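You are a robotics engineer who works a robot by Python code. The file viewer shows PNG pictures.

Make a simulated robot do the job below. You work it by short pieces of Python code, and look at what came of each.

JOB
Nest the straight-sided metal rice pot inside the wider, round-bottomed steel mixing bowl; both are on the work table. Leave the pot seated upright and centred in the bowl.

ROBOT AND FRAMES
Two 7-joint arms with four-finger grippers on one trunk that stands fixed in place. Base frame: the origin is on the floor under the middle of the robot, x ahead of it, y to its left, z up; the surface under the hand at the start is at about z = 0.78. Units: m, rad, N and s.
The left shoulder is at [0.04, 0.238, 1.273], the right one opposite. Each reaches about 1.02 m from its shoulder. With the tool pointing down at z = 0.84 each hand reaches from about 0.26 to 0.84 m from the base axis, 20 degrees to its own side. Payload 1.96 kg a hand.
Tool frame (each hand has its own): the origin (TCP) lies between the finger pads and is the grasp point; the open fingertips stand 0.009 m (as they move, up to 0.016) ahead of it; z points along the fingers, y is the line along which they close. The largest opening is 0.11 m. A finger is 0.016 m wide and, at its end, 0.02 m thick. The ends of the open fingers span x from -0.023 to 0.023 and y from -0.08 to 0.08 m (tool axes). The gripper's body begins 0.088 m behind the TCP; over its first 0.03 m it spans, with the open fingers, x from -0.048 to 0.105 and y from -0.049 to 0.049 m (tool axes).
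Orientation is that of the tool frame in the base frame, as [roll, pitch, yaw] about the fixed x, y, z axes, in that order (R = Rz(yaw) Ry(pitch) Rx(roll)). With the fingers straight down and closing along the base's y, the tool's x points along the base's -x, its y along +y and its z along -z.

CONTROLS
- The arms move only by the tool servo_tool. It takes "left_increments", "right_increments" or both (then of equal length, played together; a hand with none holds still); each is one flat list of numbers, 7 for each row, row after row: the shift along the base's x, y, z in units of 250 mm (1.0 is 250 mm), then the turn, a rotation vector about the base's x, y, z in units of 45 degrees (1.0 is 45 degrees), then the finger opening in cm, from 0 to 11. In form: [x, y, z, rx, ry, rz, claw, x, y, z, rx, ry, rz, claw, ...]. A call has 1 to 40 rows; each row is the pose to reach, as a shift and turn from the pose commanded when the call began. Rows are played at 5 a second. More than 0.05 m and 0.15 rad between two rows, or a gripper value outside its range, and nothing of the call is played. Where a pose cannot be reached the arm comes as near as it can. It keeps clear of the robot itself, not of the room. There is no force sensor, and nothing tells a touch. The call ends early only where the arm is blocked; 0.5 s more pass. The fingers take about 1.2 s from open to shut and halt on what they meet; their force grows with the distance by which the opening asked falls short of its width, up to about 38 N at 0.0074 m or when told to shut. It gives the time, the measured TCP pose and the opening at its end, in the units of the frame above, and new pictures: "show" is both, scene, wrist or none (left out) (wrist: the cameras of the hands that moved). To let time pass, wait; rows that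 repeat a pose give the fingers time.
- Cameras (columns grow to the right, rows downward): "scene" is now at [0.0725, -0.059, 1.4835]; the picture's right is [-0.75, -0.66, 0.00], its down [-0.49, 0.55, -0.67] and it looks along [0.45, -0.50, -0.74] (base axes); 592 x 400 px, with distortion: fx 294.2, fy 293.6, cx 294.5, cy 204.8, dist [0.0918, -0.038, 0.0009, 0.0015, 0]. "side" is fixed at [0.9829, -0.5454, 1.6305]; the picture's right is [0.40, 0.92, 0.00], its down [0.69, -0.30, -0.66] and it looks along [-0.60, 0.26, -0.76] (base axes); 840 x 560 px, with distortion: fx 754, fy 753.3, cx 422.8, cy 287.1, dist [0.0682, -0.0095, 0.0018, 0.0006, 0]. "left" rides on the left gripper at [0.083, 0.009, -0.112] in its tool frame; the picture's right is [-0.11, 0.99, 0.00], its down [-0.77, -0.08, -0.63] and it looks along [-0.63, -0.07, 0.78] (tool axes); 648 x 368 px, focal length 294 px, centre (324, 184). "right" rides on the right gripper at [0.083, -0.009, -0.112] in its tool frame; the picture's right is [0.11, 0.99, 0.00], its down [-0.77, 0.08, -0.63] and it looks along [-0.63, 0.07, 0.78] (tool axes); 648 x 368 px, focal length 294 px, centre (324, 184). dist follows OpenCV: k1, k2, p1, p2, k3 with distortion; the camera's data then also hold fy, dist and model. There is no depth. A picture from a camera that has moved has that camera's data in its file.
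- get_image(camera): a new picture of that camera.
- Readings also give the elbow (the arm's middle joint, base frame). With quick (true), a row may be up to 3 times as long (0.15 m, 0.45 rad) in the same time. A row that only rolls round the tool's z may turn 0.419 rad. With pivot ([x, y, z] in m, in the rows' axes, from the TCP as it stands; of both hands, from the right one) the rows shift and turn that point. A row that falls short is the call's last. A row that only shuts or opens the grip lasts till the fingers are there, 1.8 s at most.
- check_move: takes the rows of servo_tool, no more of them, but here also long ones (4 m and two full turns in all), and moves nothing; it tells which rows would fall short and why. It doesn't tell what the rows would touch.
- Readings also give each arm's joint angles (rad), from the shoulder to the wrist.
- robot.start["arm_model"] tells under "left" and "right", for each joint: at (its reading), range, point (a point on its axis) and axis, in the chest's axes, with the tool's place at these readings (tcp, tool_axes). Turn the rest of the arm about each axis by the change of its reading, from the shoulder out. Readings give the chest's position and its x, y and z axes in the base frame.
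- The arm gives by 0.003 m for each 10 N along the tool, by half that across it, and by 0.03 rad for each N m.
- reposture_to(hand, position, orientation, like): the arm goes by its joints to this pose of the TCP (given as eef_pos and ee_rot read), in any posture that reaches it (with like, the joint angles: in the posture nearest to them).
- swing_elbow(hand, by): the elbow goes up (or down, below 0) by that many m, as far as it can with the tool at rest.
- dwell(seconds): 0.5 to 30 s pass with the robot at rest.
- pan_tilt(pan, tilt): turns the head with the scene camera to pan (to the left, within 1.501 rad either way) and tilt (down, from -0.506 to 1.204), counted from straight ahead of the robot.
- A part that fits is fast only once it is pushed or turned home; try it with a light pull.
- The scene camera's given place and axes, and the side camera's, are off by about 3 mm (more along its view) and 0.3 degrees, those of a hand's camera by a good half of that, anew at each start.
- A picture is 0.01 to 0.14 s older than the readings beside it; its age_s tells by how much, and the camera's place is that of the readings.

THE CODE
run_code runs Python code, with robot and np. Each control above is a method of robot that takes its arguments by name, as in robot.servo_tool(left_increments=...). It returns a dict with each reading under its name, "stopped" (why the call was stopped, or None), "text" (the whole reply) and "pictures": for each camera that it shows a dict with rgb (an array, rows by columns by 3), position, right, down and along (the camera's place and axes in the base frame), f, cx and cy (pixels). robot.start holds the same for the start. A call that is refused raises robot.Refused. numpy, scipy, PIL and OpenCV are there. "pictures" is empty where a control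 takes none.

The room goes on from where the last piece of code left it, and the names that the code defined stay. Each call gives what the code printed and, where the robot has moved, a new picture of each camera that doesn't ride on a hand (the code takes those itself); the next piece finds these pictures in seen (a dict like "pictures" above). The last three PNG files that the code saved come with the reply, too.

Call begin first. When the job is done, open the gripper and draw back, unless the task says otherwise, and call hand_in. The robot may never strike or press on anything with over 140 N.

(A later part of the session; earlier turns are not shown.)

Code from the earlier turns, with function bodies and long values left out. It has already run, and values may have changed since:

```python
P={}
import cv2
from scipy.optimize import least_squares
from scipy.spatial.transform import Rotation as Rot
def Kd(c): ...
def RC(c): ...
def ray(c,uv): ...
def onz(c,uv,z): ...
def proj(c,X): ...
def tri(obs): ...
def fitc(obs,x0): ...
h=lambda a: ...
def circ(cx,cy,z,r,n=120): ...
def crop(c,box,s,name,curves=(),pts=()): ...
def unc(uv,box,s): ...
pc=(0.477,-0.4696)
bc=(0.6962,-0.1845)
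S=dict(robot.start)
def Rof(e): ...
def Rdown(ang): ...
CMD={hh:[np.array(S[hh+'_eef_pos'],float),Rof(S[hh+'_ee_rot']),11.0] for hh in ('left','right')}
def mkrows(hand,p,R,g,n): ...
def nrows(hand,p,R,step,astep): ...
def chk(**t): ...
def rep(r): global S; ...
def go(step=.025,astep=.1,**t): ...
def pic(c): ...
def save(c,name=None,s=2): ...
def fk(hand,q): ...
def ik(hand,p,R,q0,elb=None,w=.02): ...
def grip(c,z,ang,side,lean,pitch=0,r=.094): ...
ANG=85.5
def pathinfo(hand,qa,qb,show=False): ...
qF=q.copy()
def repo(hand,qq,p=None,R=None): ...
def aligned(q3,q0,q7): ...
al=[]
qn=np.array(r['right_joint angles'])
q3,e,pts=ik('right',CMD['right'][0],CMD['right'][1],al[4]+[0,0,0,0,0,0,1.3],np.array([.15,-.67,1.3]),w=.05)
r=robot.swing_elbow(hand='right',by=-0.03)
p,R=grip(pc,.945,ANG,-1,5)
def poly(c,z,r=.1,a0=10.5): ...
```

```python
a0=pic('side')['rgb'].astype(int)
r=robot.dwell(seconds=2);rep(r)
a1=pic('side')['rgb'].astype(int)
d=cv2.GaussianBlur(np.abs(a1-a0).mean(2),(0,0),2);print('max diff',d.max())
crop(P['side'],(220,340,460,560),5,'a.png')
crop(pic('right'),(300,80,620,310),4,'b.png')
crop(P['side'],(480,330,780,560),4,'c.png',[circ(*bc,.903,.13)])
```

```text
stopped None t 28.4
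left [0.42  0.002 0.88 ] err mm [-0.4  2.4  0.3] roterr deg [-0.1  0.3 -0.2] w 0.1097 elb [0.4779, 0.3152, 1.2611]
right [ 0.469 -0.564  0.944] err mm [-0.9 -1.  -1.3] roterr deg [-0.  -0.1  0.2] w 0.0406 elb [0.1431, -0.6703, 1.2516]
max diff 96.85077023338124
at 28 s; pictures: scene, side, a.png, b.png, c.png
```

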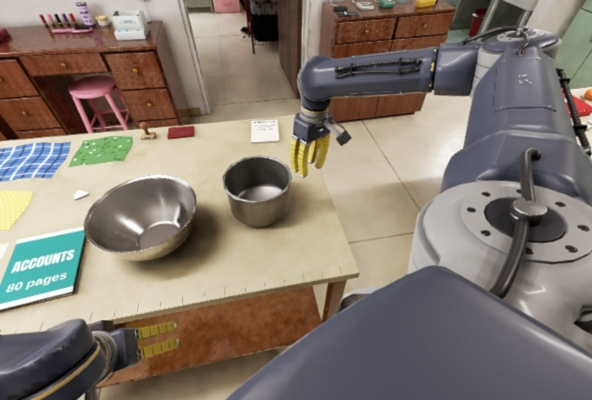

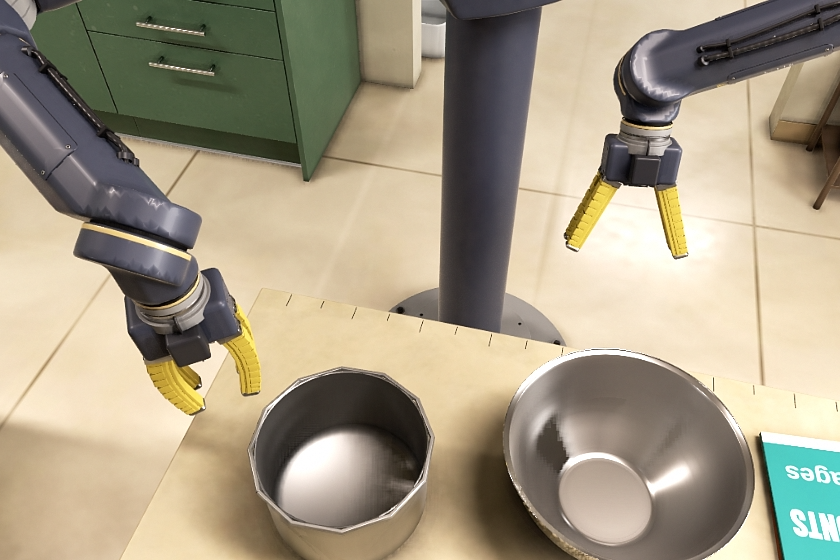

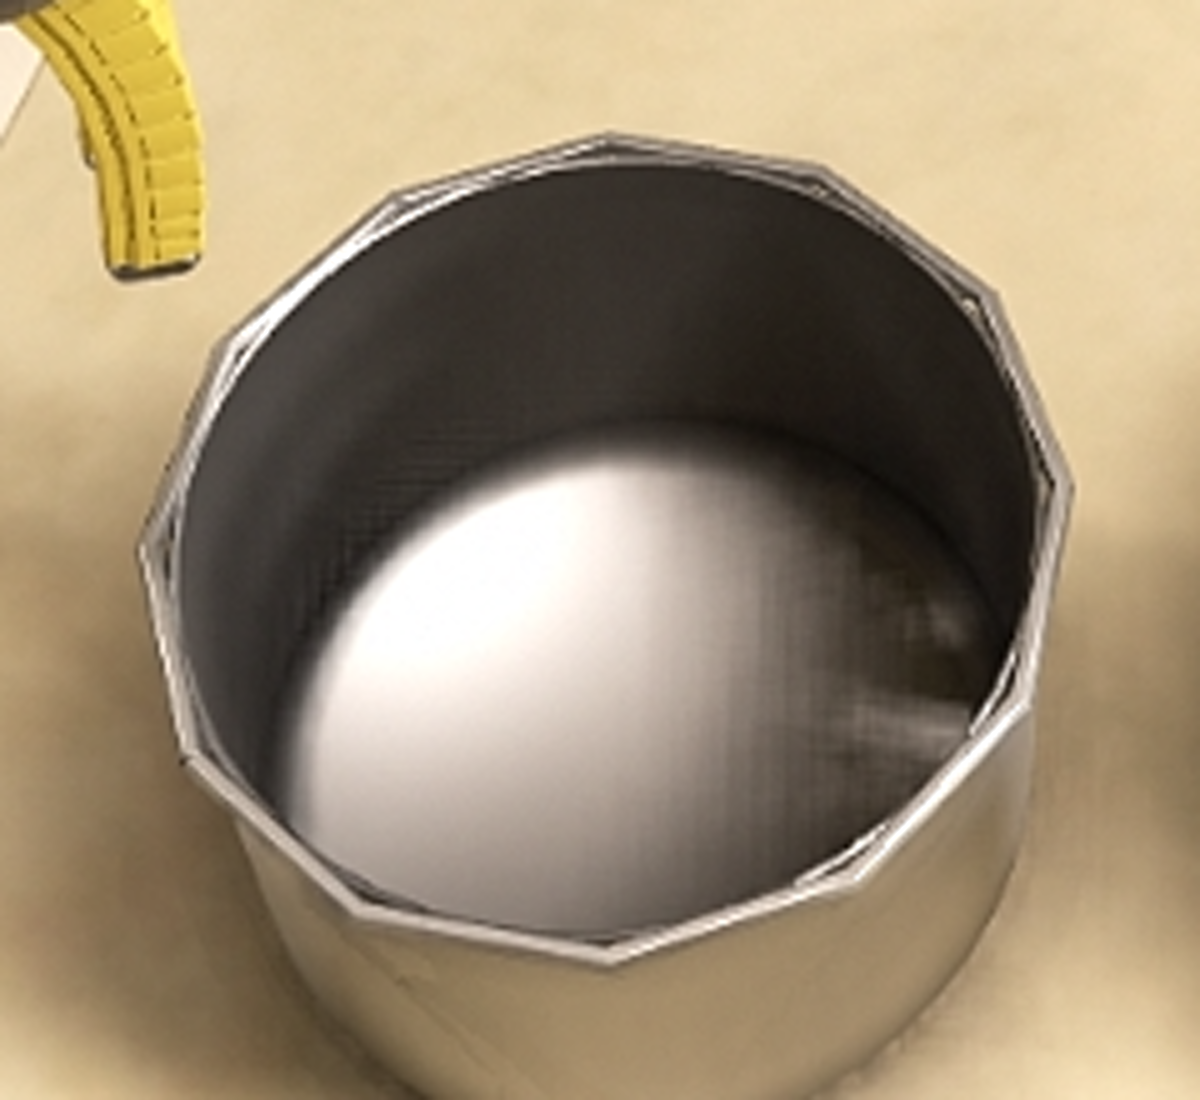

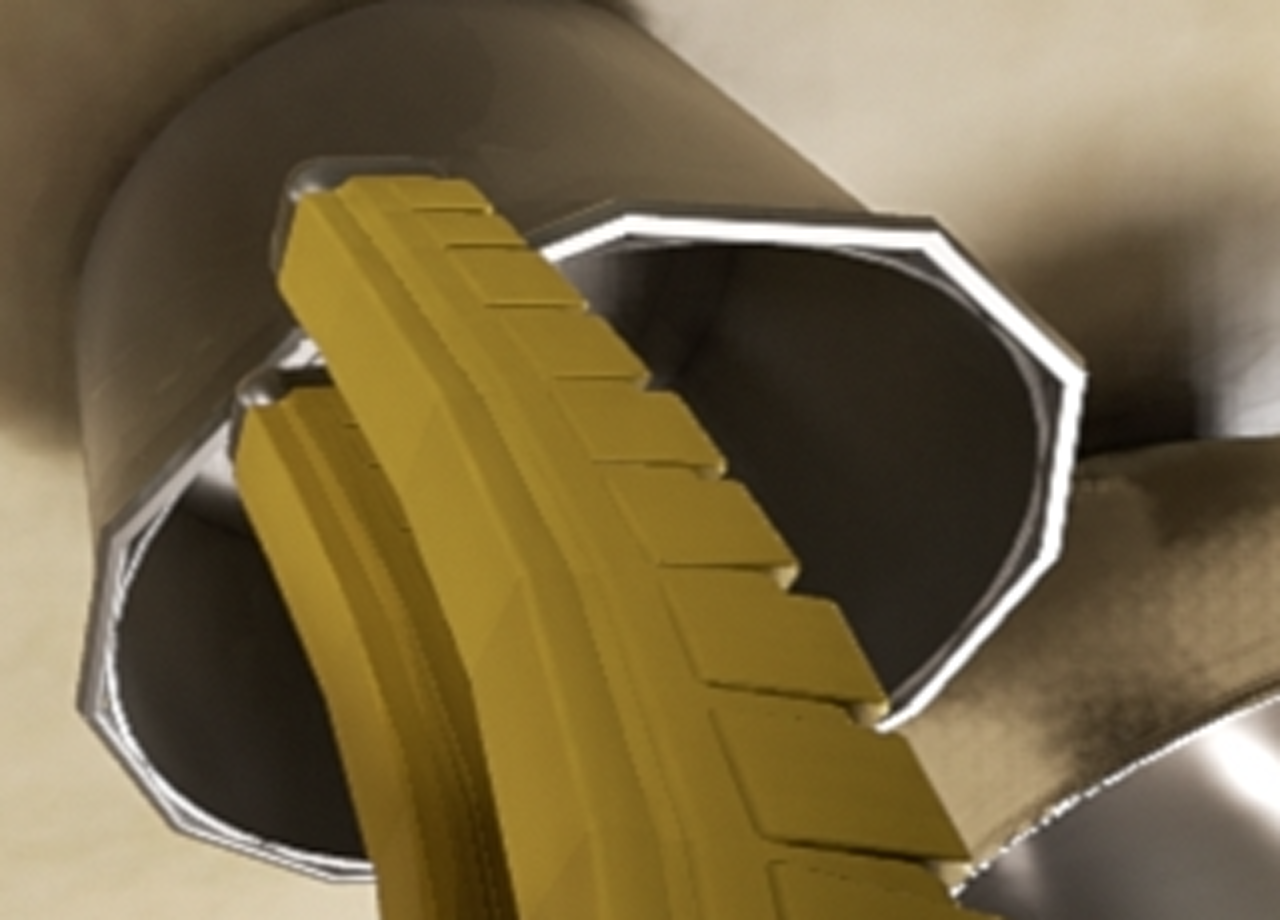

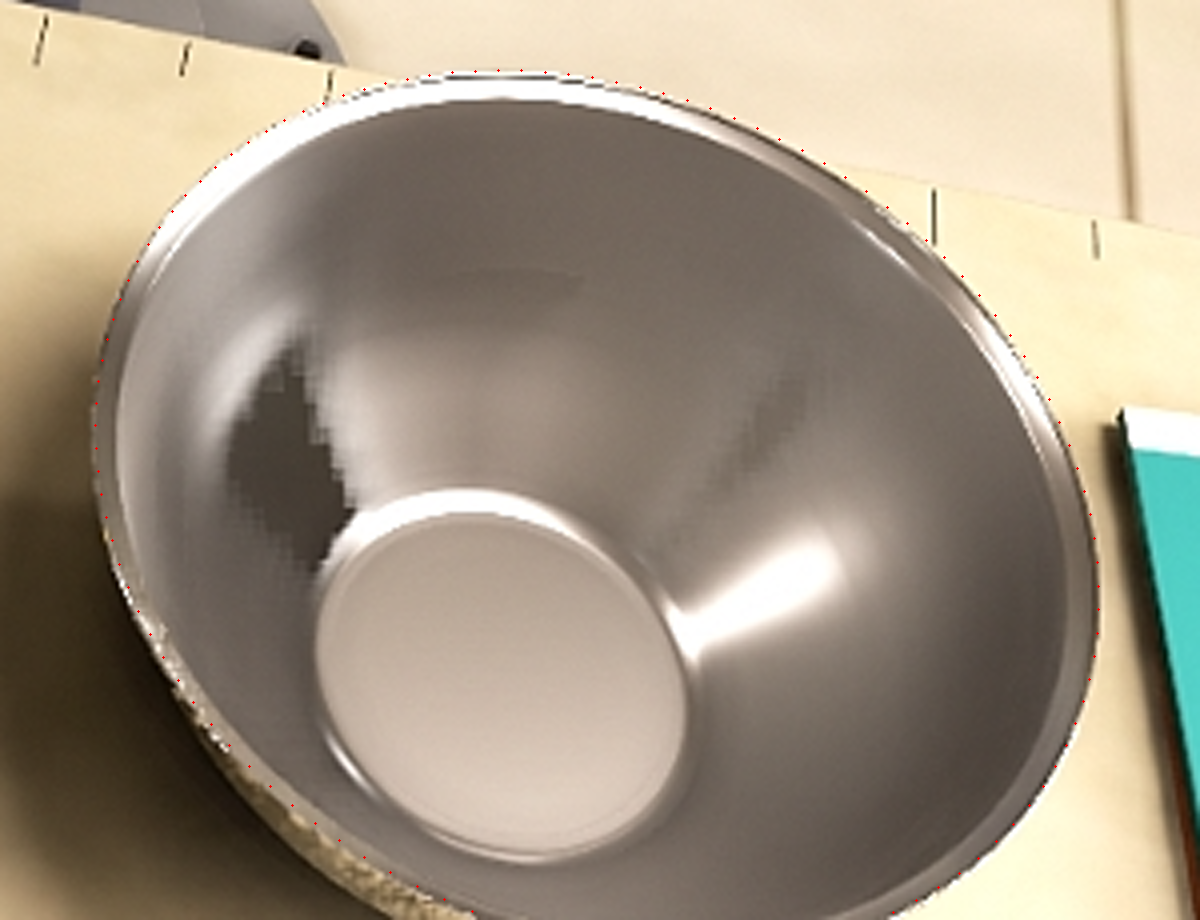

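```python
r=robot.dwell(seconds=1.5)
a2=pic('side')['rgb'].astype(int)
d=cv2.GaussianBlur(np.abs(a2-a1).mean(2),(0,0),2);print('max diff',d.max())
def verts(x):
    # x: cx,cy,cz,yaw,tiltx,tilty,r
    a=np.radians(x[3]+30*np.arange(12))
    v=np.c_[x[6]*np.cos(a),x[6]*np.sin(a),np.zeros(12)]
    return Rot.from_rotvec(np.radians([x[4],x[5],0])).apply(v)+x[:3]
def fitpot(obs,x0,free=(0,1,2,3,4,5,6)):
    x0=np.array(x0,float);free=list(free)
    for it in range(3):
        idx=[np.linalg.norm(proj(c,verts(x0))[None]-uv[:,None],axis=2).argmin(1) for c,uv in obs]
        def res(y):
            x=x0.copy();x[free]=y;V=verts(x)
            return np.concatenate([(proj(c,V[i])-uv).ravel() for (c,uv),i in zip(obs,idx)])
        s=least_squares(res,x0[free]);x0[free]=s.x
    print('fit',np.round(x0,4).tolist(),'rms px',np.sqrt((s.fun**2).mean()).round(2));return x0
vS=unc([(610,131),(820,163),(997,292),(1075,487),(1030,708),(858,888),(610,968),(355,917),(183,760),(139,545),(220,341),(392,191)],(220,340),5)
vR=unc([(624,203),(935,215),(1087,366),(1059,556),(100,538),(78,710),(172,832),(328,884)],(300,80),4)
X=onz(P['side'],vS,.9014);print(X.mean(0),np.degrees(np.arctan2(*(X-X.mean(0))[:,1::-1].T))%30)
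x0=[*X.mean(0),10,0,0,.1]
xa=fitpot([(P['side'],vS)],x0,(0,1,2,3,4,5))
xb=fitpot([(P['right'],vR)],x0,(0,1,2,3,4,5))
xp=fitpot([(P['side'],vS),(P['right'],vR)],x0)
```

```text
max diff 15.073351130957167
[ 0.572 -0.463  0.901] [10.656 11.699 10.428 10.253 10.141 10.349 10.867 10.332 10.436 10.484 10.696 10.473]
fit [0.5741, -0.4637, 0.9052, 10.6882, -0.4373, 0.418, 0.1] rms px 0.45
fit [0.5692, -0.4635, 0.9063, 10.797, 0.4627, -0.455, 0.1] rms px 0.7
fit [0.5723, -0.4625, 0.9037, 10.5213, 0.2681, -0.2815, 0.1013] rms px 1.13
at 30 s; pictures: scene, side
```

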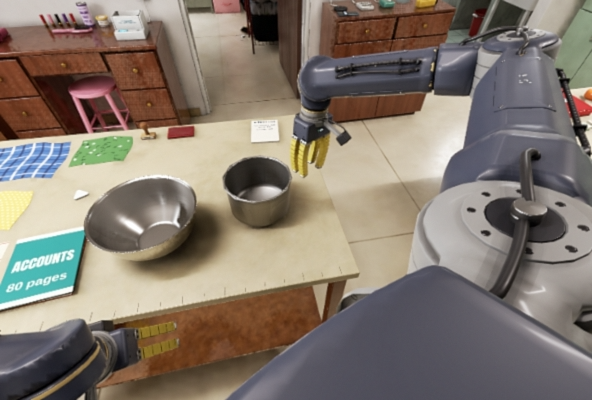

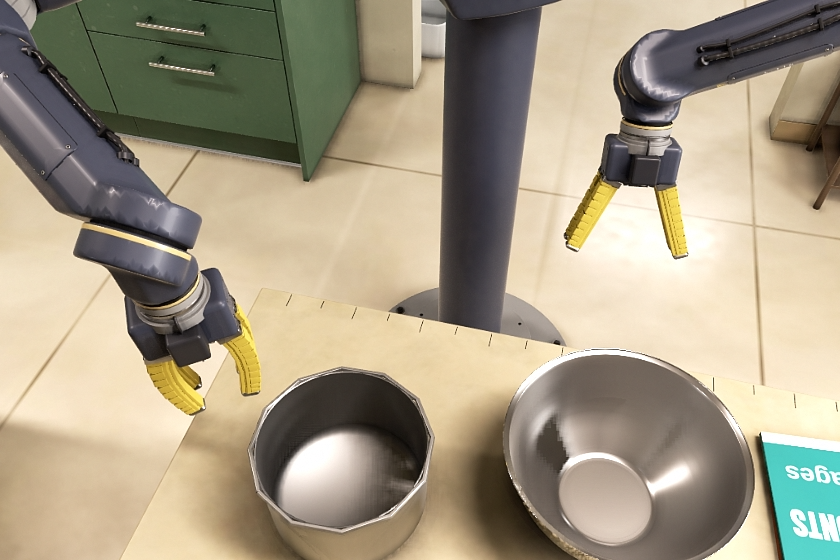

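```python
pc2=(.5715,-.4628);pm=(.485,-.37)
for ang in (85.5,115.5):
  print(ang)
  q=np.array(S['right_joint angles'])
  for c,z in((pc2,.95),(pc2,.885),(pm,.885),(pm,1.04),(bc,1.04),(bc,.92)):
    p,R=grip(c,z,ang,-1,5);q,e,pts=ik('right',p,R,q,np.array([.2,-.7,1.3]),w=.03);print(' R',c,z,q,round(e,4),pts[3])
  q=np.array(S['left_joint angles'])
  for c,z in((pm,.95),(pm,.885),(pm,1.04),(bc,1.04),(bc,.92)):
    p,R=grip(c,z,ang,1,8);q,e,pts=ik('left',p,R,q,np.array([.45,.15,1.35]),w=.03);print(' L',c,z,q,round(e,4),pts[3])
```

```text
85.5
 R (0.5715, -0.4628) 0.95 [ 1.665  1.175 -1.971  1.472  2.149 -1.463  0.753] 0.0 [ 0.238 -0.635  1.279]
 R (0.5715, -0.4628) 0.885 [ 1.578  1.13  -2.037  1.415  2.101 -1.284  0.661] 0.0 [ 0.255 -0.626  1.26 ]
 R (0.485, -0.37) 0.885 [ 1.702  1.215 -2.195  1.869  1.865 -1.199  1.038] 0.0 [ 0.219 -0.644  1.277]
 R (0.485, -0.37) 1.04 [ 1.816  1.314 -1.883  1.955  2.188 -1.707  1.221] 0.0 [ 0.18  -0.659  1.298]
 R (0.6962, -0.1845) 1.04 [ 1.607  0.684 -1.653  1.382  2.214 -1.755  1.311] 0.0 [ 0.403 -0.493  1.284]
 R (0.6962, -0.1845) 0.92 [ 1.465  0.655 -1.731  1.326  2.051 -1.514  1.183] 0.0 [ 0.407 -0.482  1.229]
 L (0.485, -0.37) 0.95 [ 1.699 -0.324 -2.024  1.288 -1.595  1.175 -2.03 ] 0.0 [0.448 0.069 1.311]
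 L (0.485, -0.37) 0.885 [ 1.597 -0.351 -2.1    1.225 -1.62   1.099 -2.017] 0.0 [0.445 0.059 1.267]
 L (0.485, -0.37) 1.04 [ 1.741 -0.267 -1.81   1.322 -1.727  1.423 -2.091] 0.0 [0.453 0.09  1.336]
 L (0.6962, -0.1845) 1.04 [ 1.841 -0.105 -2.253  0.953 -1.152  1.309 -2.8  ] 0.0 [0.466 0.166 1.37 ]
 L (0.6962, -0.1845) 0.92 [ 1.717 -0.204 -2.516  0.874 -0.872  1.079 -2.848] 0.0 [0.468 0.13  1.309]
115.5
 R (0.5715, -0.4628) 0.95 [ 1.573  1.044 -1.851  1.273  2.211 -1.581  0.219] 0.0 [ 0.289 -0.605  1.264]
 R (0.5715, -0.4628) 0.885 [ 1.489  1.003 -1.906  1.211  2.173 -1.421  0.122] 0.0 [ 0.302 -0.595  1.241]
 R (0.485, -0.37) 0.885 [ 1.569  1.116 -2.009  1.709  1.973 -1.325  0.494] 0.0 [ 0.26  -0.623  1.259]
 R (0.485, -0.37) 1.04 [ 1.712  1.191 -1.774  1.794  2.246 -1.781  0.697] 0.0 [ 0.232 -0.638  1.294]
 R (0.6962, -0.1845) 1.04 [ 1.596  0.541 -1.644  1.093  2.285 -1.837  0.68 ] 0.0001 [ 0.435 -0.438  1.281]
 R (0.6962, -0.1845) 0.92 [ 1.454  0.51  -1.71   1.026  2.152 -1.606  0.535] 0.0001 [ 0.438 -0.426  1.222]
 L (0.485, -0.37) 0.95 [ 1.697 -0.343 -1.977  1.438 -1.803  1.213 -1.274] 0.0 [0.444 0.061 1.311]
 L (0.485, -0.37) 0.885 [ 1.555 -0.351 -2.015  1.379 -1.919  1.202 -1.266] 0.0 [0.444 0.058 1.253]
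 L (0.485, -0.37) 1.04 [ 1.739 -0.289 -1.769  1.47  -1.884  1.46  -1.373] 0.0 [0.449 0.081 1.336]
 L (0.6962, -0.1845) 1.04 [ 1.874 -0.025 -2.137  1.255 -1.386  1.198 -1.946] 0.0 [0.466 0.199 1.388]
 L (0.6962, -0.1845) 0.92 [ 1.808 -0.167 -2.467  1.194 -1.045  0.855 -1.968] 0.0 [0.466 0.144 1.35 ]
at 30 s; pictures: none, as the robot has not moved
```

```python
ANG=115.5
p,R=grip(pc2,.94,ANG,-1,4)
go(right=(p,R,4.0))
robot.dwell(seconds=.5)
crop(pic('right'),(0,0,648,368),2,'a.png',[poly(pc2,.9037,.1013)],[grip(pc2,.9037,ANG,-1,5)[0]])
```

```text
stopped None t 31.8
left [0.42  0.002 0.88 ] err mm [-0.2  2.4  0.3] roterr deg [-0.1  0.3 -0.2] w 0.1097 elb [0.4779, 0.3152, 1.2611]
right [ 0.611 -0.548  0.939] err mm [-1.1 -0.1 -1. ] roterr deg [-0.1  0.1 -0.1] w 0.0406 elb [0.2816, -0.6063, 1.231]
at 32 s; pictures: scene, side, a.png
```

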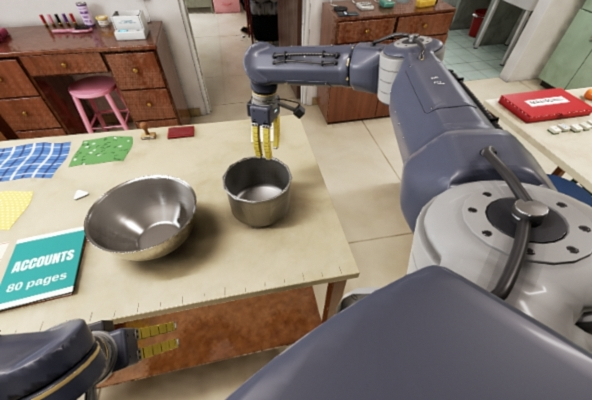

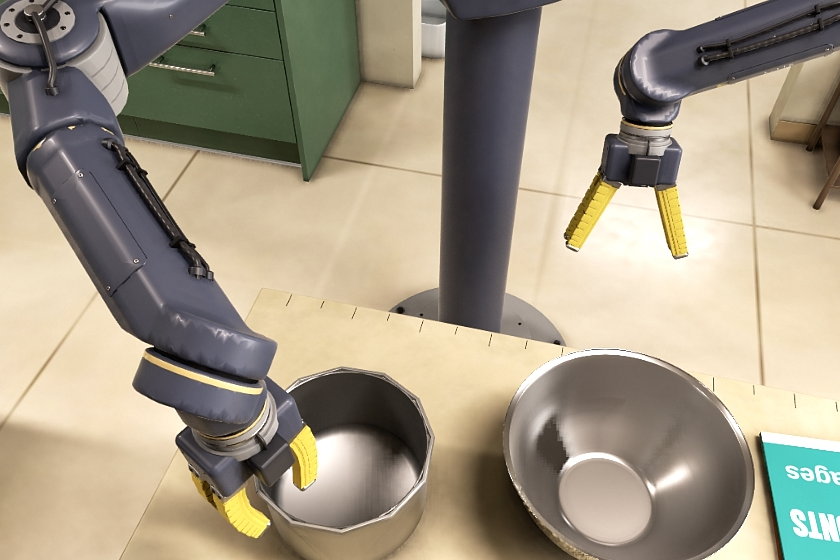

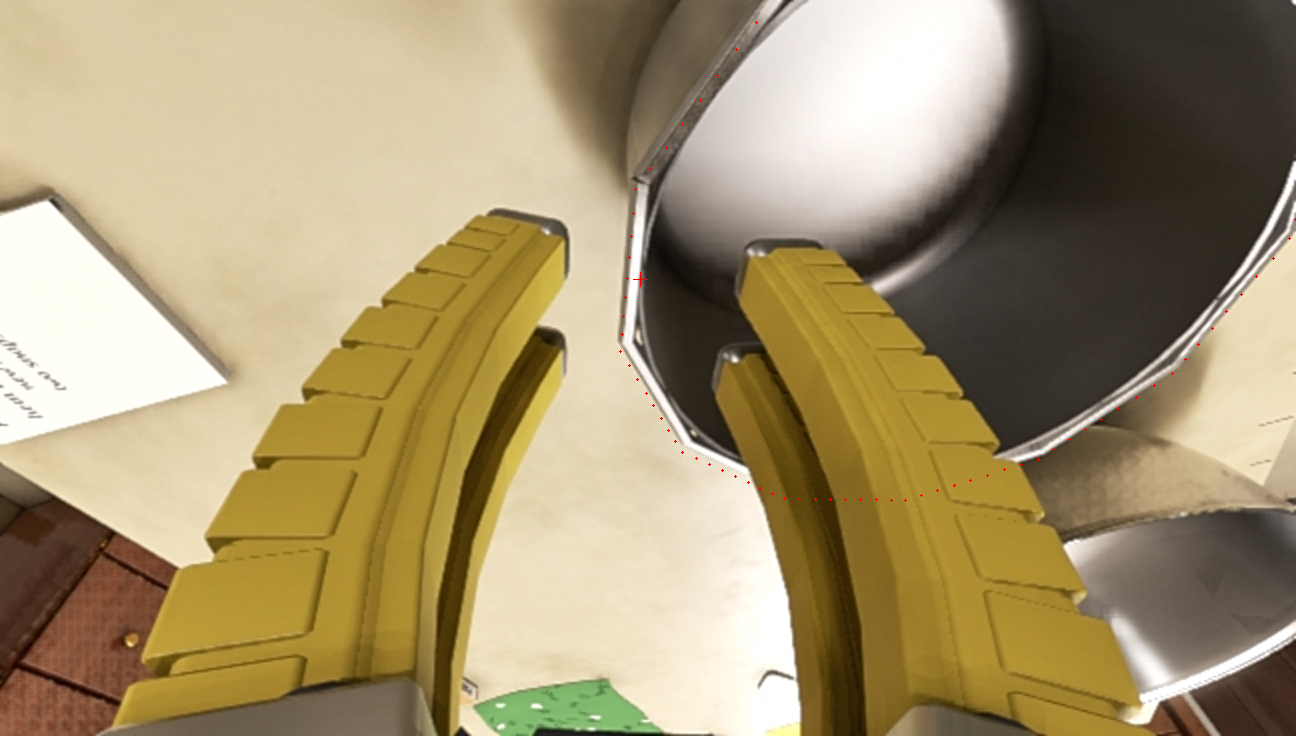

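```python
pc2=(.5705,-.4632)
p,R=grip(pc2,.887,ANG,-1,4)
go(step=.012,right=(p,R,4.0))
crop(pic('right'),(0,0,648,368),2,'a.png',[poly(pc2,.9037,.1013)],[grip(pc2,.9037,ANG,-1,5)[0]])
```

```text
stopped None t 33.5
left [0.42  0.002 0.88 ] err mm [-0.3  2.3  0.3] roterr deg [-0.1  0.3 -0.2] w 0.1097 elb [0.4779, 0.3152, 1.2611]
right [ 0.61  -0.549  0.886] err mm [-0.8 -1.1 -1. ] roterr deg [-0.1  0.1 -0.1] w 0.0406 elb [0.2873, -0.5995, 1.2058]
at 34 s; pictures: scene, side, a.png
```

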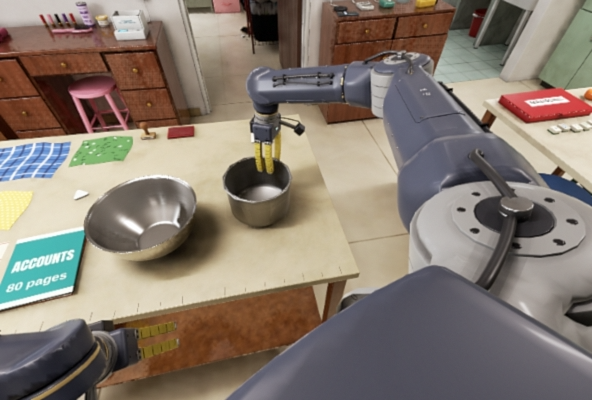

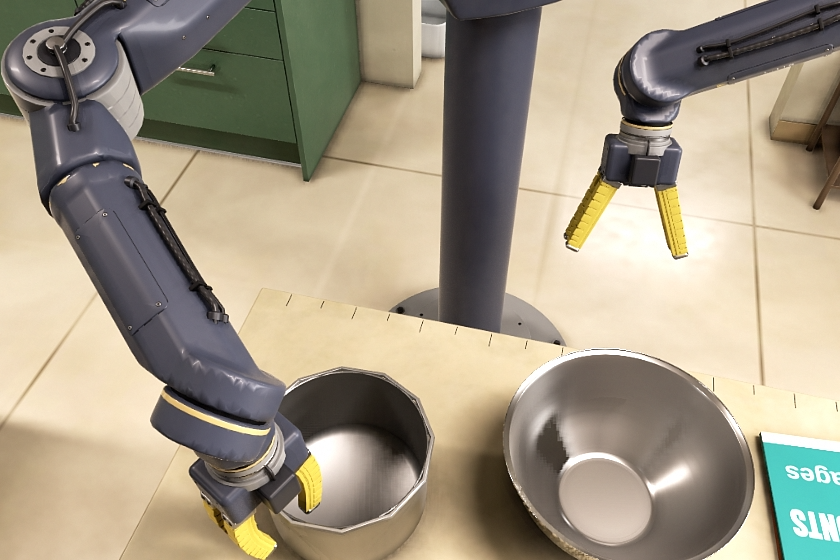

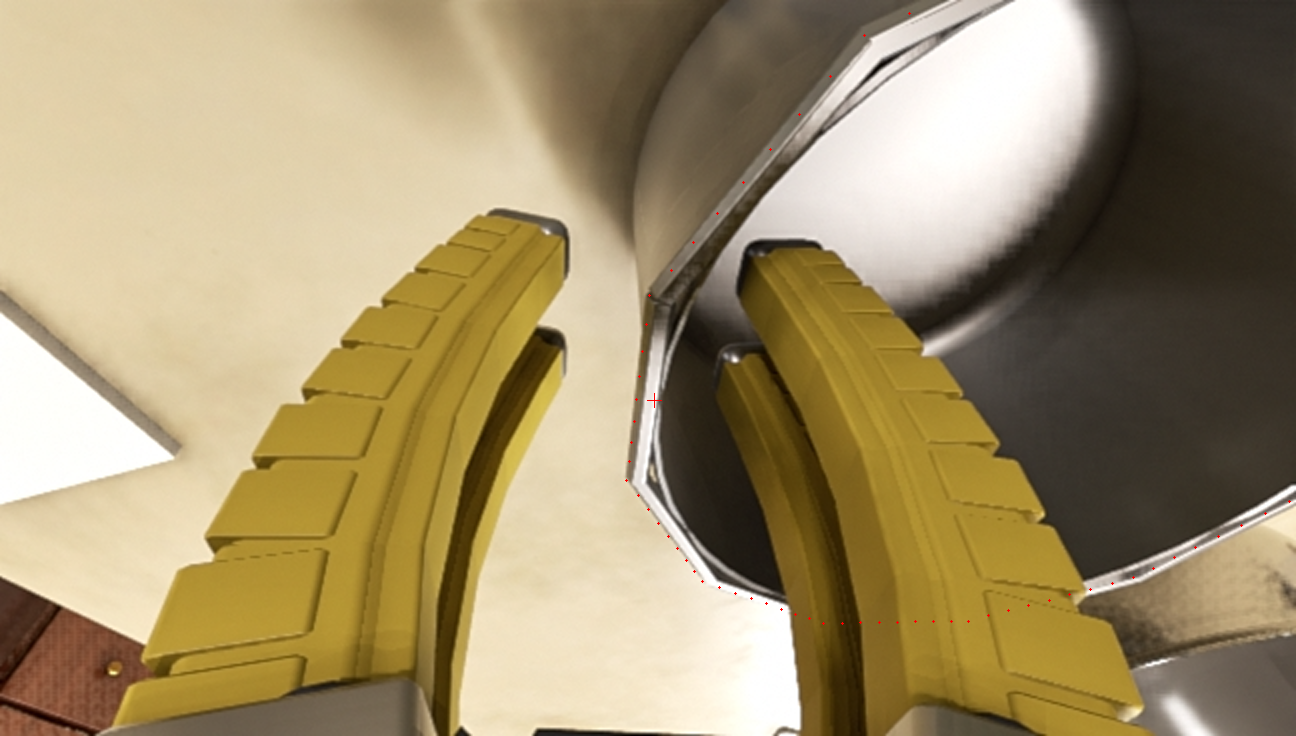

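```python
go(right=(None,None,1.5))
go(right=(None,None,0.0))
rep(robot.dwell(seconds=.5))
crop(pic('right'),(0,0,648,368),2,'a.png',[poly(pc2,.9037,.1013)],[grip(pc2,.9037,ANG,-1,5)[0]])
P['r_grip']=P['right']
```

```text
stopped None t 34.3
left [0.42  0.002 0.88 ] err mm [-0.4  2.4  0.3] roterr deg [-0.1  0.3 -0.2] w 0.1097 elb [0.4779, 0.3152, 1.2611]
right [ 0.611 -0.549  0.886] err mm [ 0.  -1.5 -0.7] roterr deg [-0.1  0.1 -0.1] w 0.0162 elb [0.2856, -0.6012, 1.2045]
stopped None t 35.3
left [0.42  0.002 0.88 ] err mm [-0.4  2.4  0.3] roterr deg [-0.1  0.3 -0.2] w 0.1097 elb [0.4779, 0.3152, 1.2611]
right [ 0.611 -0.549  0.887] err mm [ 0.  -1.5 -0.3] roterr deg [-0.1  0.1 -0.1] w 0.0005 elb [0.2856, -0.6012, 1.2045]
stopped None t 35.8
left [0.42  0.003 0.88 ] err mm [-0.4  2.5  0.3] roterr deg [-0.1  0.3 -0.2] w 0.1097 elb [0.4779, 0.3152, 1.2611]
right [ 0.611 -0.549  0.887] err mm [ 0.  -1.5 -0.3] roterr deg [-0.1  0.1 -0.1] w 0.0005 elb [0.2856, -0.6012, 1.2045]
at 36 s; pictures: scene, side, a.png
```

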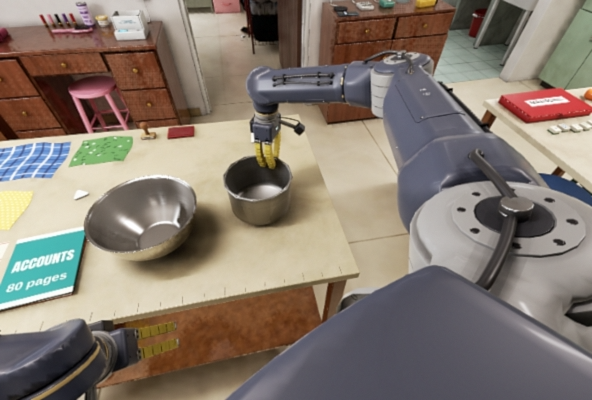

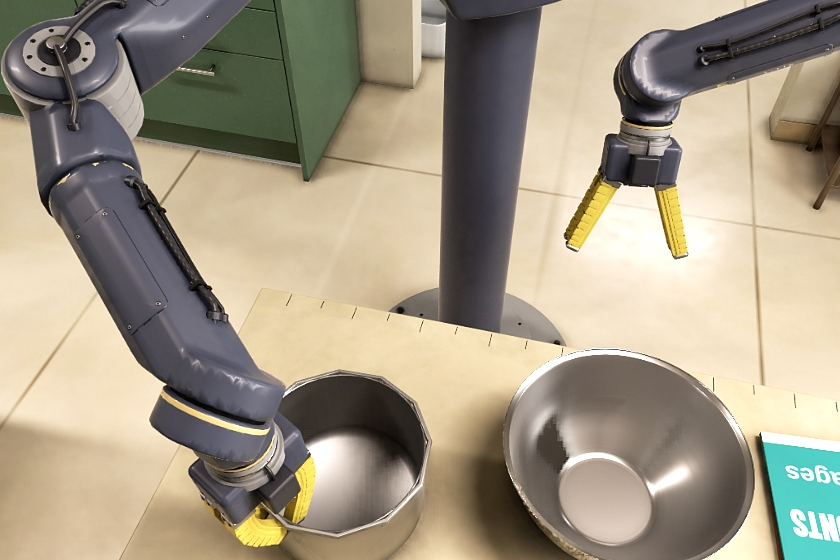

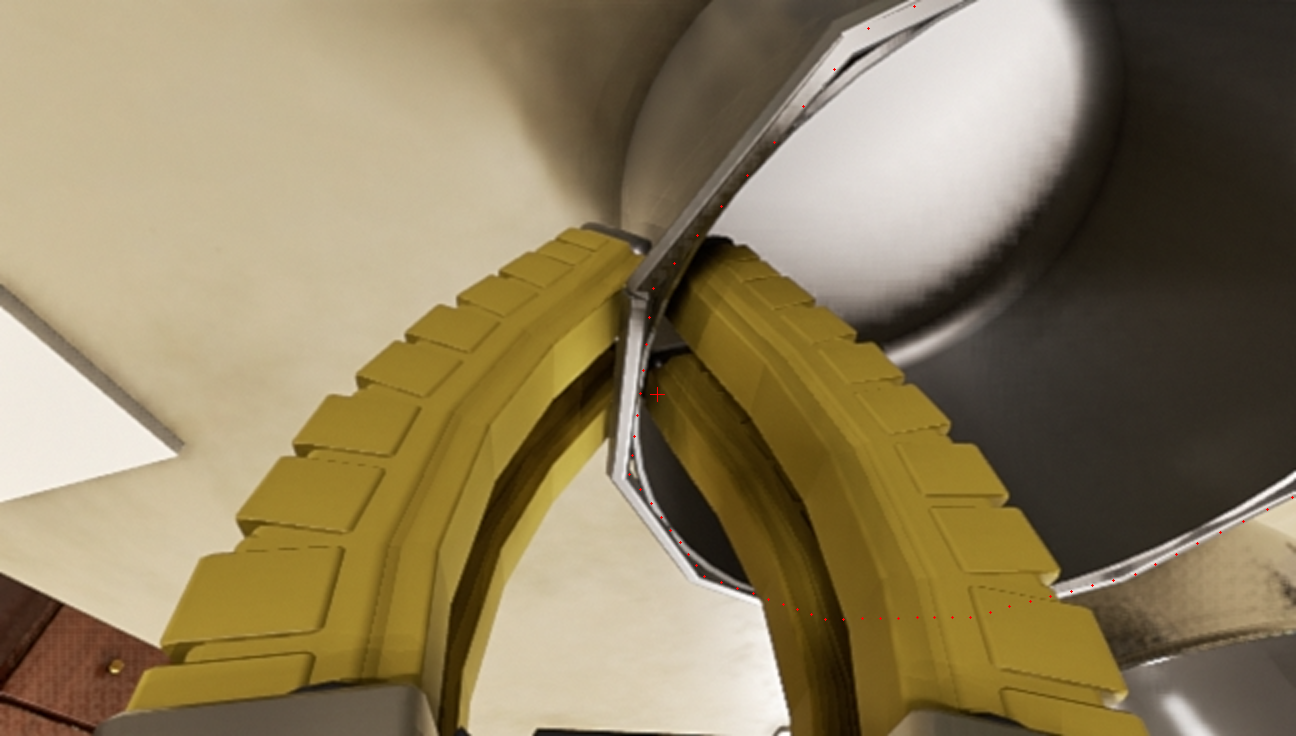

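```python
p,R=grip((.487,-.367),.889,ANG,-1,4)
go(step=.008,right=(p,R,0.0))
rep(robot.dwell(seconds=.5))
crop(pic('right'),(0,0,648,368),2,'a.png')
crop(pic('side'),(240,290,560,540),4,'b.png')
```

```text
stopped None t 39.4
left [0.42  0.003 0.88 ] err mm [-0.3  2.5  0.3] roterr deg [-0.1  0.3 -0.2] w 0.1097 elb [0.4779, 0.3152, 1.2611]
right [ 0.529 -0.452  0.889] err mm [ 1.6 -0.1  0.5] roterr deg [-0.2  0.1 -0.1] w 0.0002 elb [0.2477, -0.6272, 1.2207]
stopped None t 39.9
left [0.42  0.002 0.88 ] err mm [-0.3  2.4  0.3] roterr deg [-0.1  0.3 -0.2] w 0.1097 elb [0.4779, 0.3152, 1.2611]
right [ 0.529 -0.452  0.889] err mm [ 1.7 -0.2  0.4] roterr deg [-0.1  0.1 -0.1] w 0.0002 elb [0.2477, -0.6272, 1.2207]
at 40 s; pictures: scene, side, a.png, b.png
```

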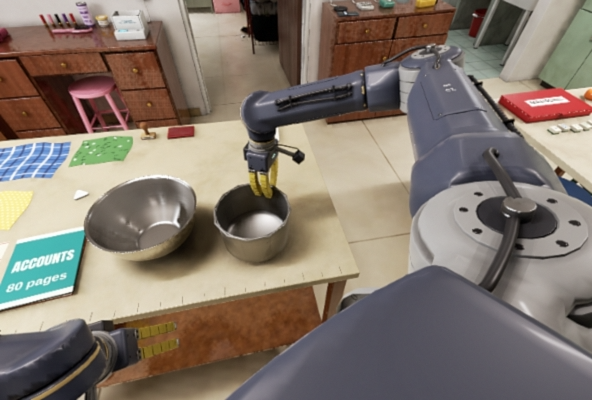

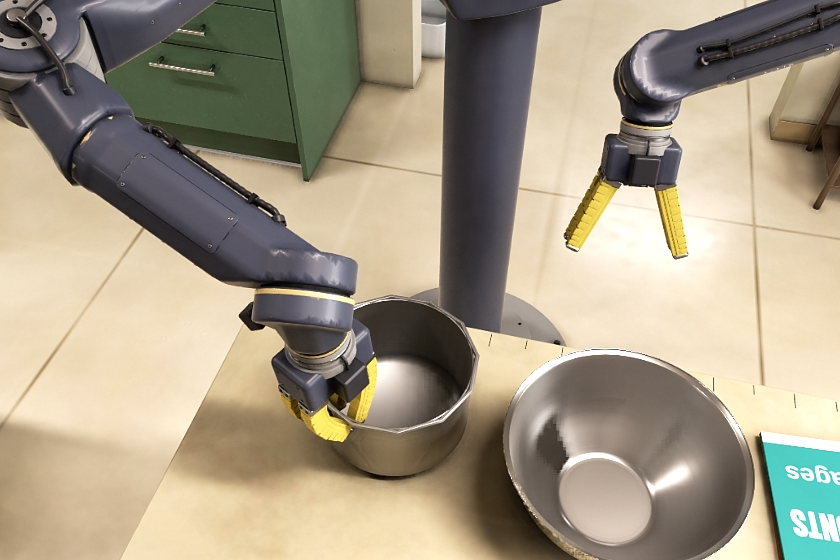

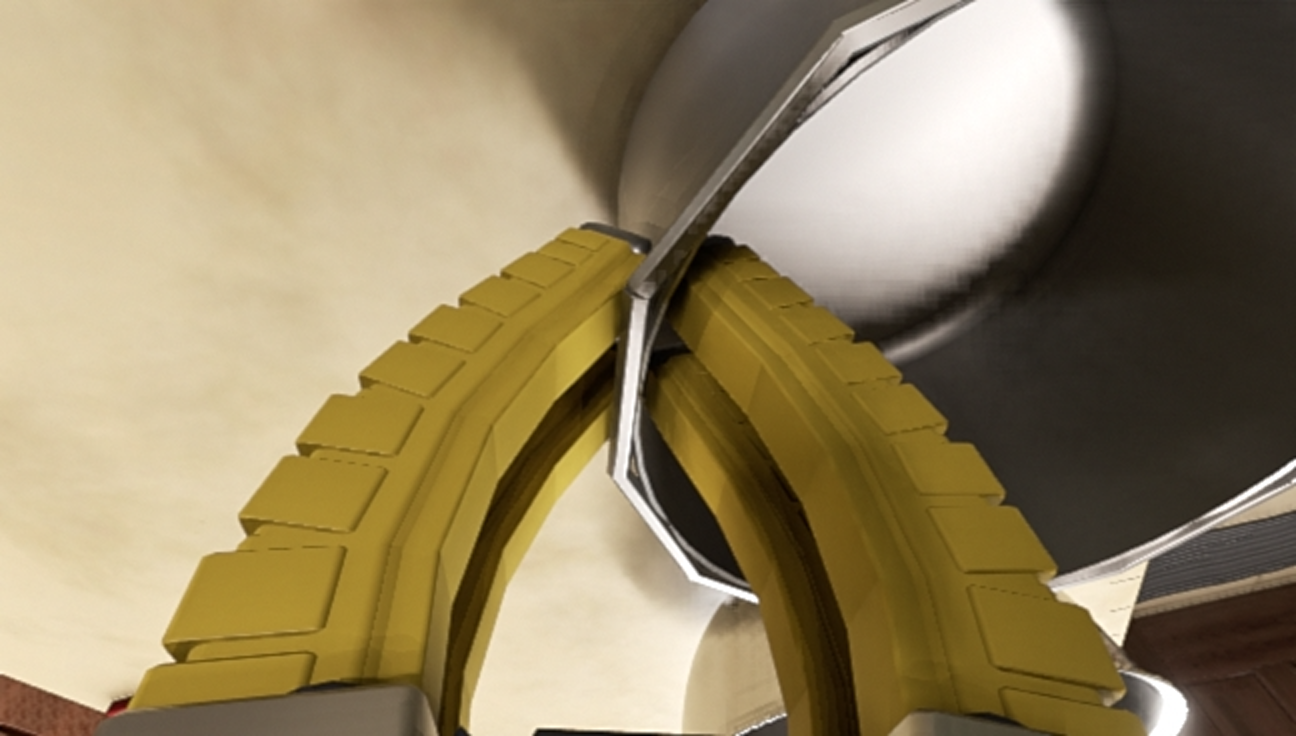

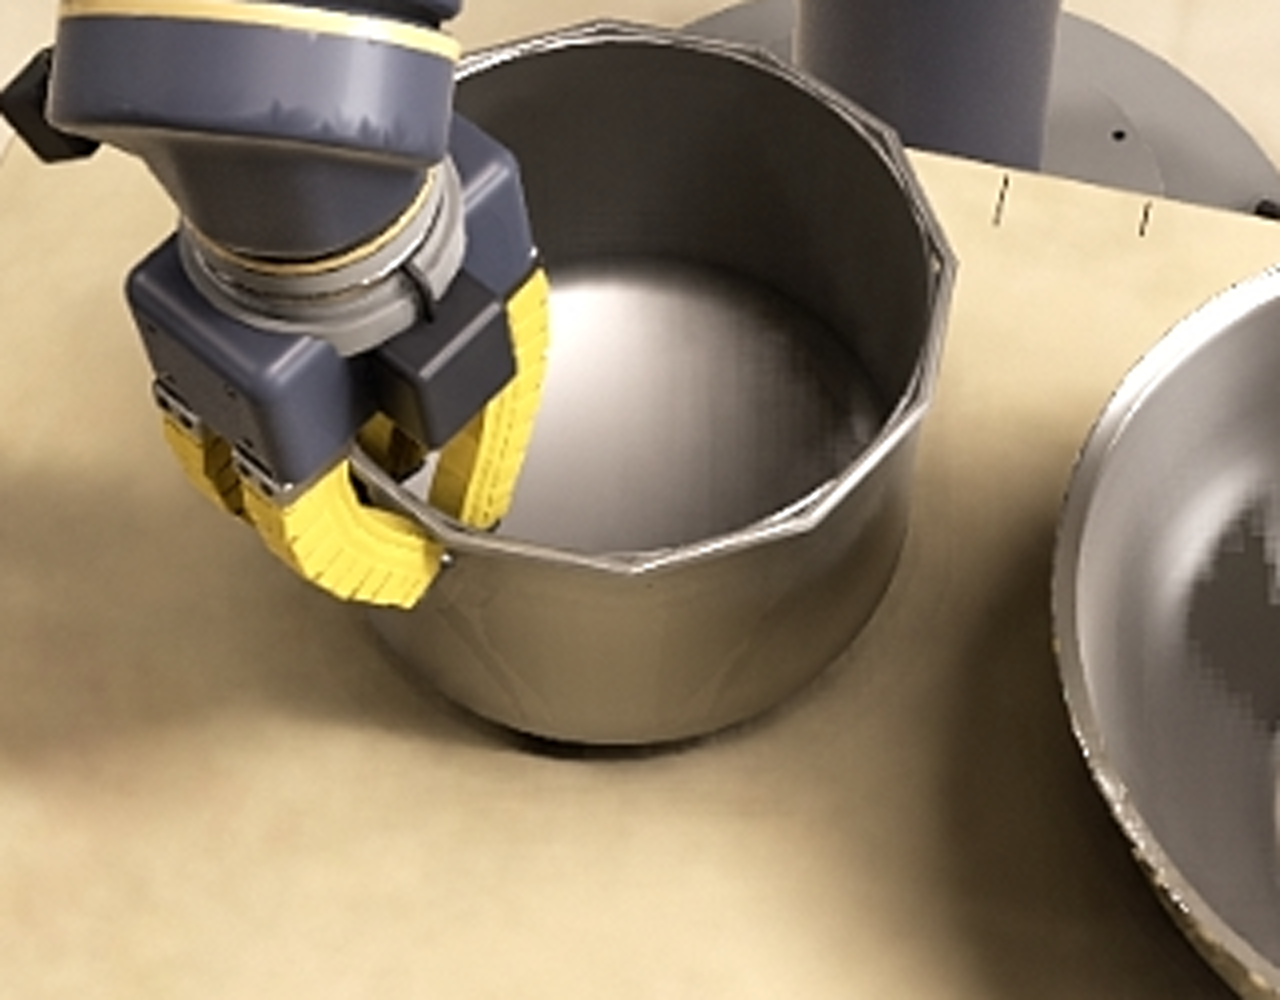

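```python
go(right=(CMD['right'][0]+[0,0,-.002],None,0.0))
u=np.array([np.cos(np.radians(ANG)),np.sin(np.radians(ANG)),0])
pm=(np.array(S['right_eef_pos'])+.091*u)[:2];print(pm)
pL,RL=grip(pm,.945,ANG,1,8,r=.091)
go(left=([.43,-.03,1.0],RL,4.0))
chk(left=(pL+[0,0,.03],RL))
```

```text
stopped None t 40.3
left [0.42  0.002 0.88 ] err mm [-0.4  2.4  0.3] roterr deg [-0.1  0.3 -0.2] w 0.1097 elb [0.4779, 0.3152, 1.2611]
right [ 0.528 -0.453  0.887] err mm [ 0.4 -1.1 -0.3] roterr deg [-0.1  0.1 -0.2] w 0.0002 elb [0.2461, -0.6289, 1.2166]
[ 0.489 -0.371]
stopped None t 42.9
left [ 0.431 -0.03   1.   ] err mm [1.  0.2 0. ] roterr deg [ 0.1 -0.1 -0.1] w 0.0409 elb [0.4751, 0.3361, 1.2752]
right [ 0.528 -0.453  0.887] err mm [ 0.2 -1.1 -0.3] roterr deg [-0.1  0.1 -0.1] w 0.0002 elb [0.2461, -0.6289, 1.2166]
every row is in reach
at 43 s; pictures: scene, side
```

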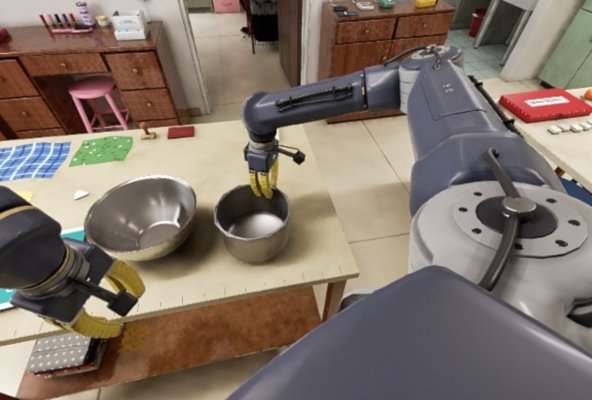

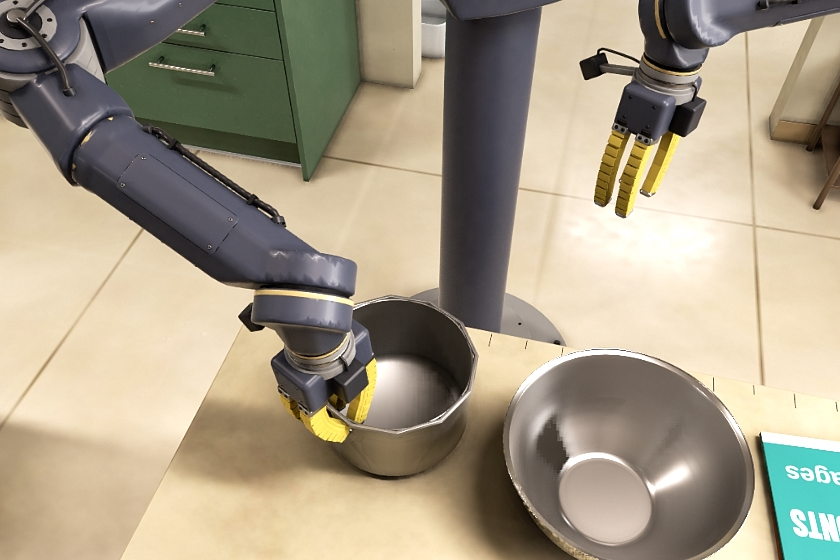

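```python
save('left','b.png');P['left_mid']=P['left']
go(left=(pL+[0,0,.03],RL,4.0))
go(left=(pL,RL,4.0))
print(S['left_joint angles'])
crop(pic('left'),(0,0,648,368),2,'a.png',[poly(pm,.9037,.1013)],[grip(pm,.9037,ANG,1,5,r=.091)[0]])
crop(P['left_mid'],(0,0,648,368),2,'b.png',[poly(pm,.9037,.1013),circ(*bc,.903,.13)])
```

```text
stopped None t 45.5
left [ 0.449 -0.289  0.977] err mm [-0.2 -0.8  1.5] roterr deg [ 0.3  0.1 -0.4] w 0.0409 elb [0.4551, 0.0839, 1.2487]
right [ 0.528 -0.453  0.887] err mm [ 0.3 -0.8 -0.2] roterr deg [-0.1  0.1 -0.1] w 0.0002 elb [0.2461, -0.6289, 1.2166]
stopped None t 46.4
left [ 0.449 -0.288  0.944] err mm [-0.7  0.1 -0.7] roterr deg [-0.   0.1  0.1] w 0.0409 elb [0.4522, 0.0794, 1.229]
right [ 0.528 -0.453  0.887] err mm [ 0.1 -0.9 -0.3] roterr deg [-0.1  0.1 -0.1] w 0.0002 elb [0.2461, -0.6289, 1.2166]
[1.477, -0.293, -1.751, 1.41, -2.168, 1.538, -1.41]
at 46 s; pictures: scene, side, a.png, b.png
```

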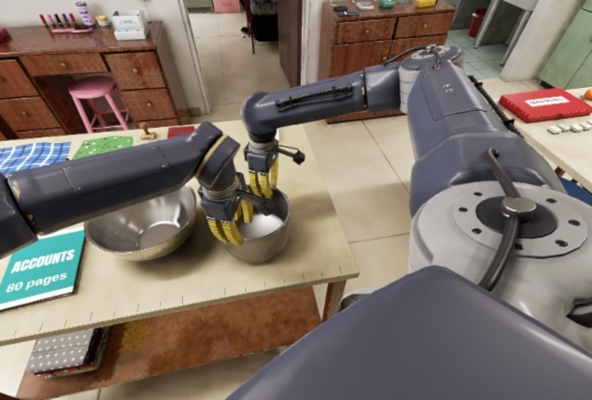

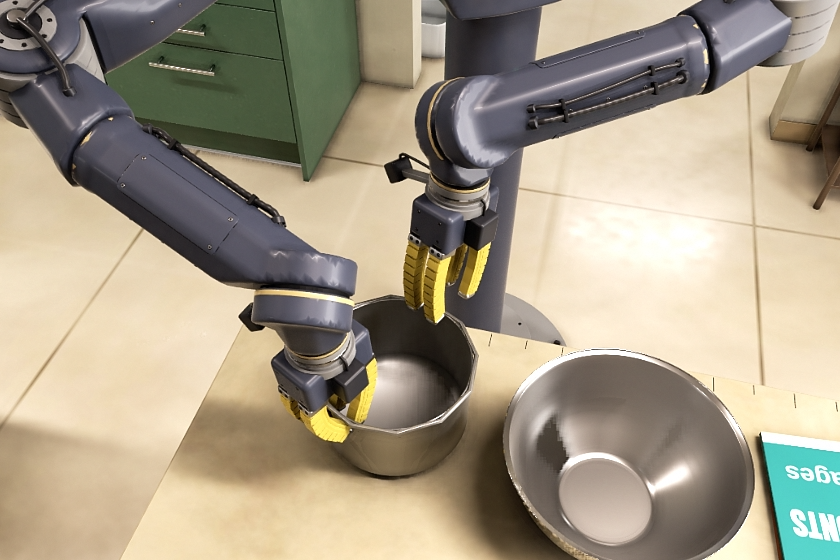

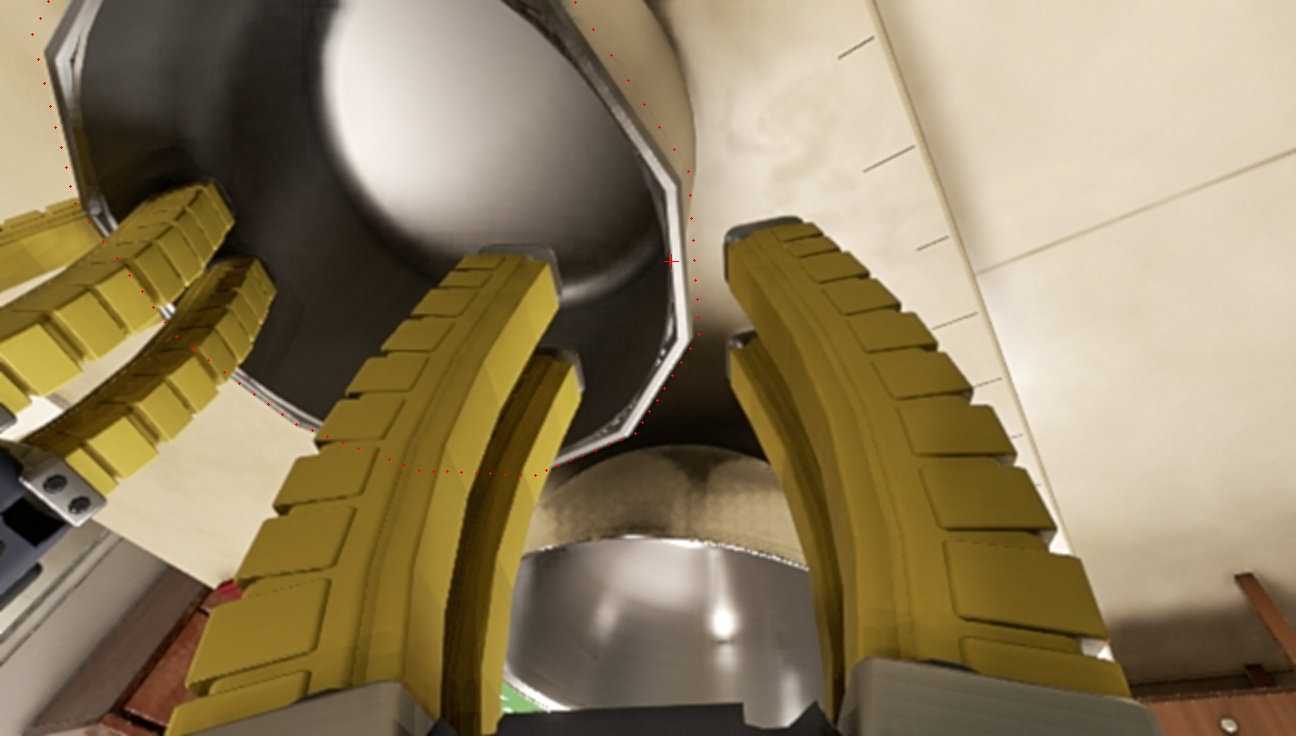

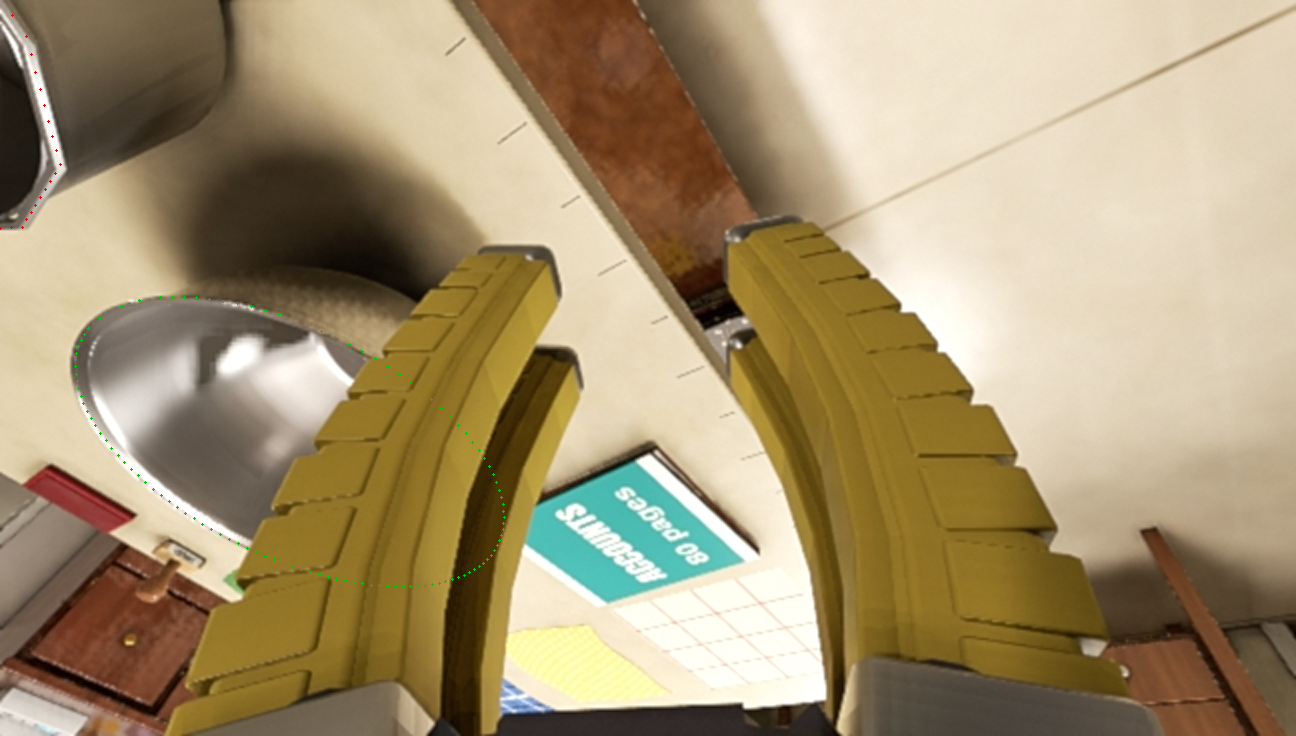

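```python
pL,RL=grip(pm,.887,ANG,1,8,r=.0905)
go(step=.012,left=(pL,RL,4.0))
go(left=(None,None,1.6))
crop(pic('left'),(0,0,648,368),2,'a.png',[poly(pm,.9025,.1005)],[grip(pm,.9025,ANG,1,5,r=.091)[0]])
```

```text
stopped None t 47.8
left [ 0.449 -0.29   0.885] err mm [-0.7 -0.8 -2.4] roterr deg [0.1 0.1 0.1] w 0.0409 elb [0.446, 0.0753, 1.1844]
right [ 0.528 -0.453  0.887] err mm [ 0.2 -0.9 -0.3] roterr deg [-0.1  0.1 -0.1] w 0.0002 elb [0.2461, -0.6289, 1.2166]
stopped None t 48.8
left [ 0.449 -0.29   0.885] err mm [-0.9 -0.9 -2.3] roterr deg [-0.   0.1  0.1] w 0.0171 elb [0.446, 0.0753, 1.1844]
right [ 0.528 -0.453  0.887] err mm [ 0.2 -0.9 -0.3] roterr deg [-0.1  0.1 -0.1] w 0.0002 elb [0.2461, -0.6289, 1.2166]
at 49 s; pictures: scene, side, a.png
```

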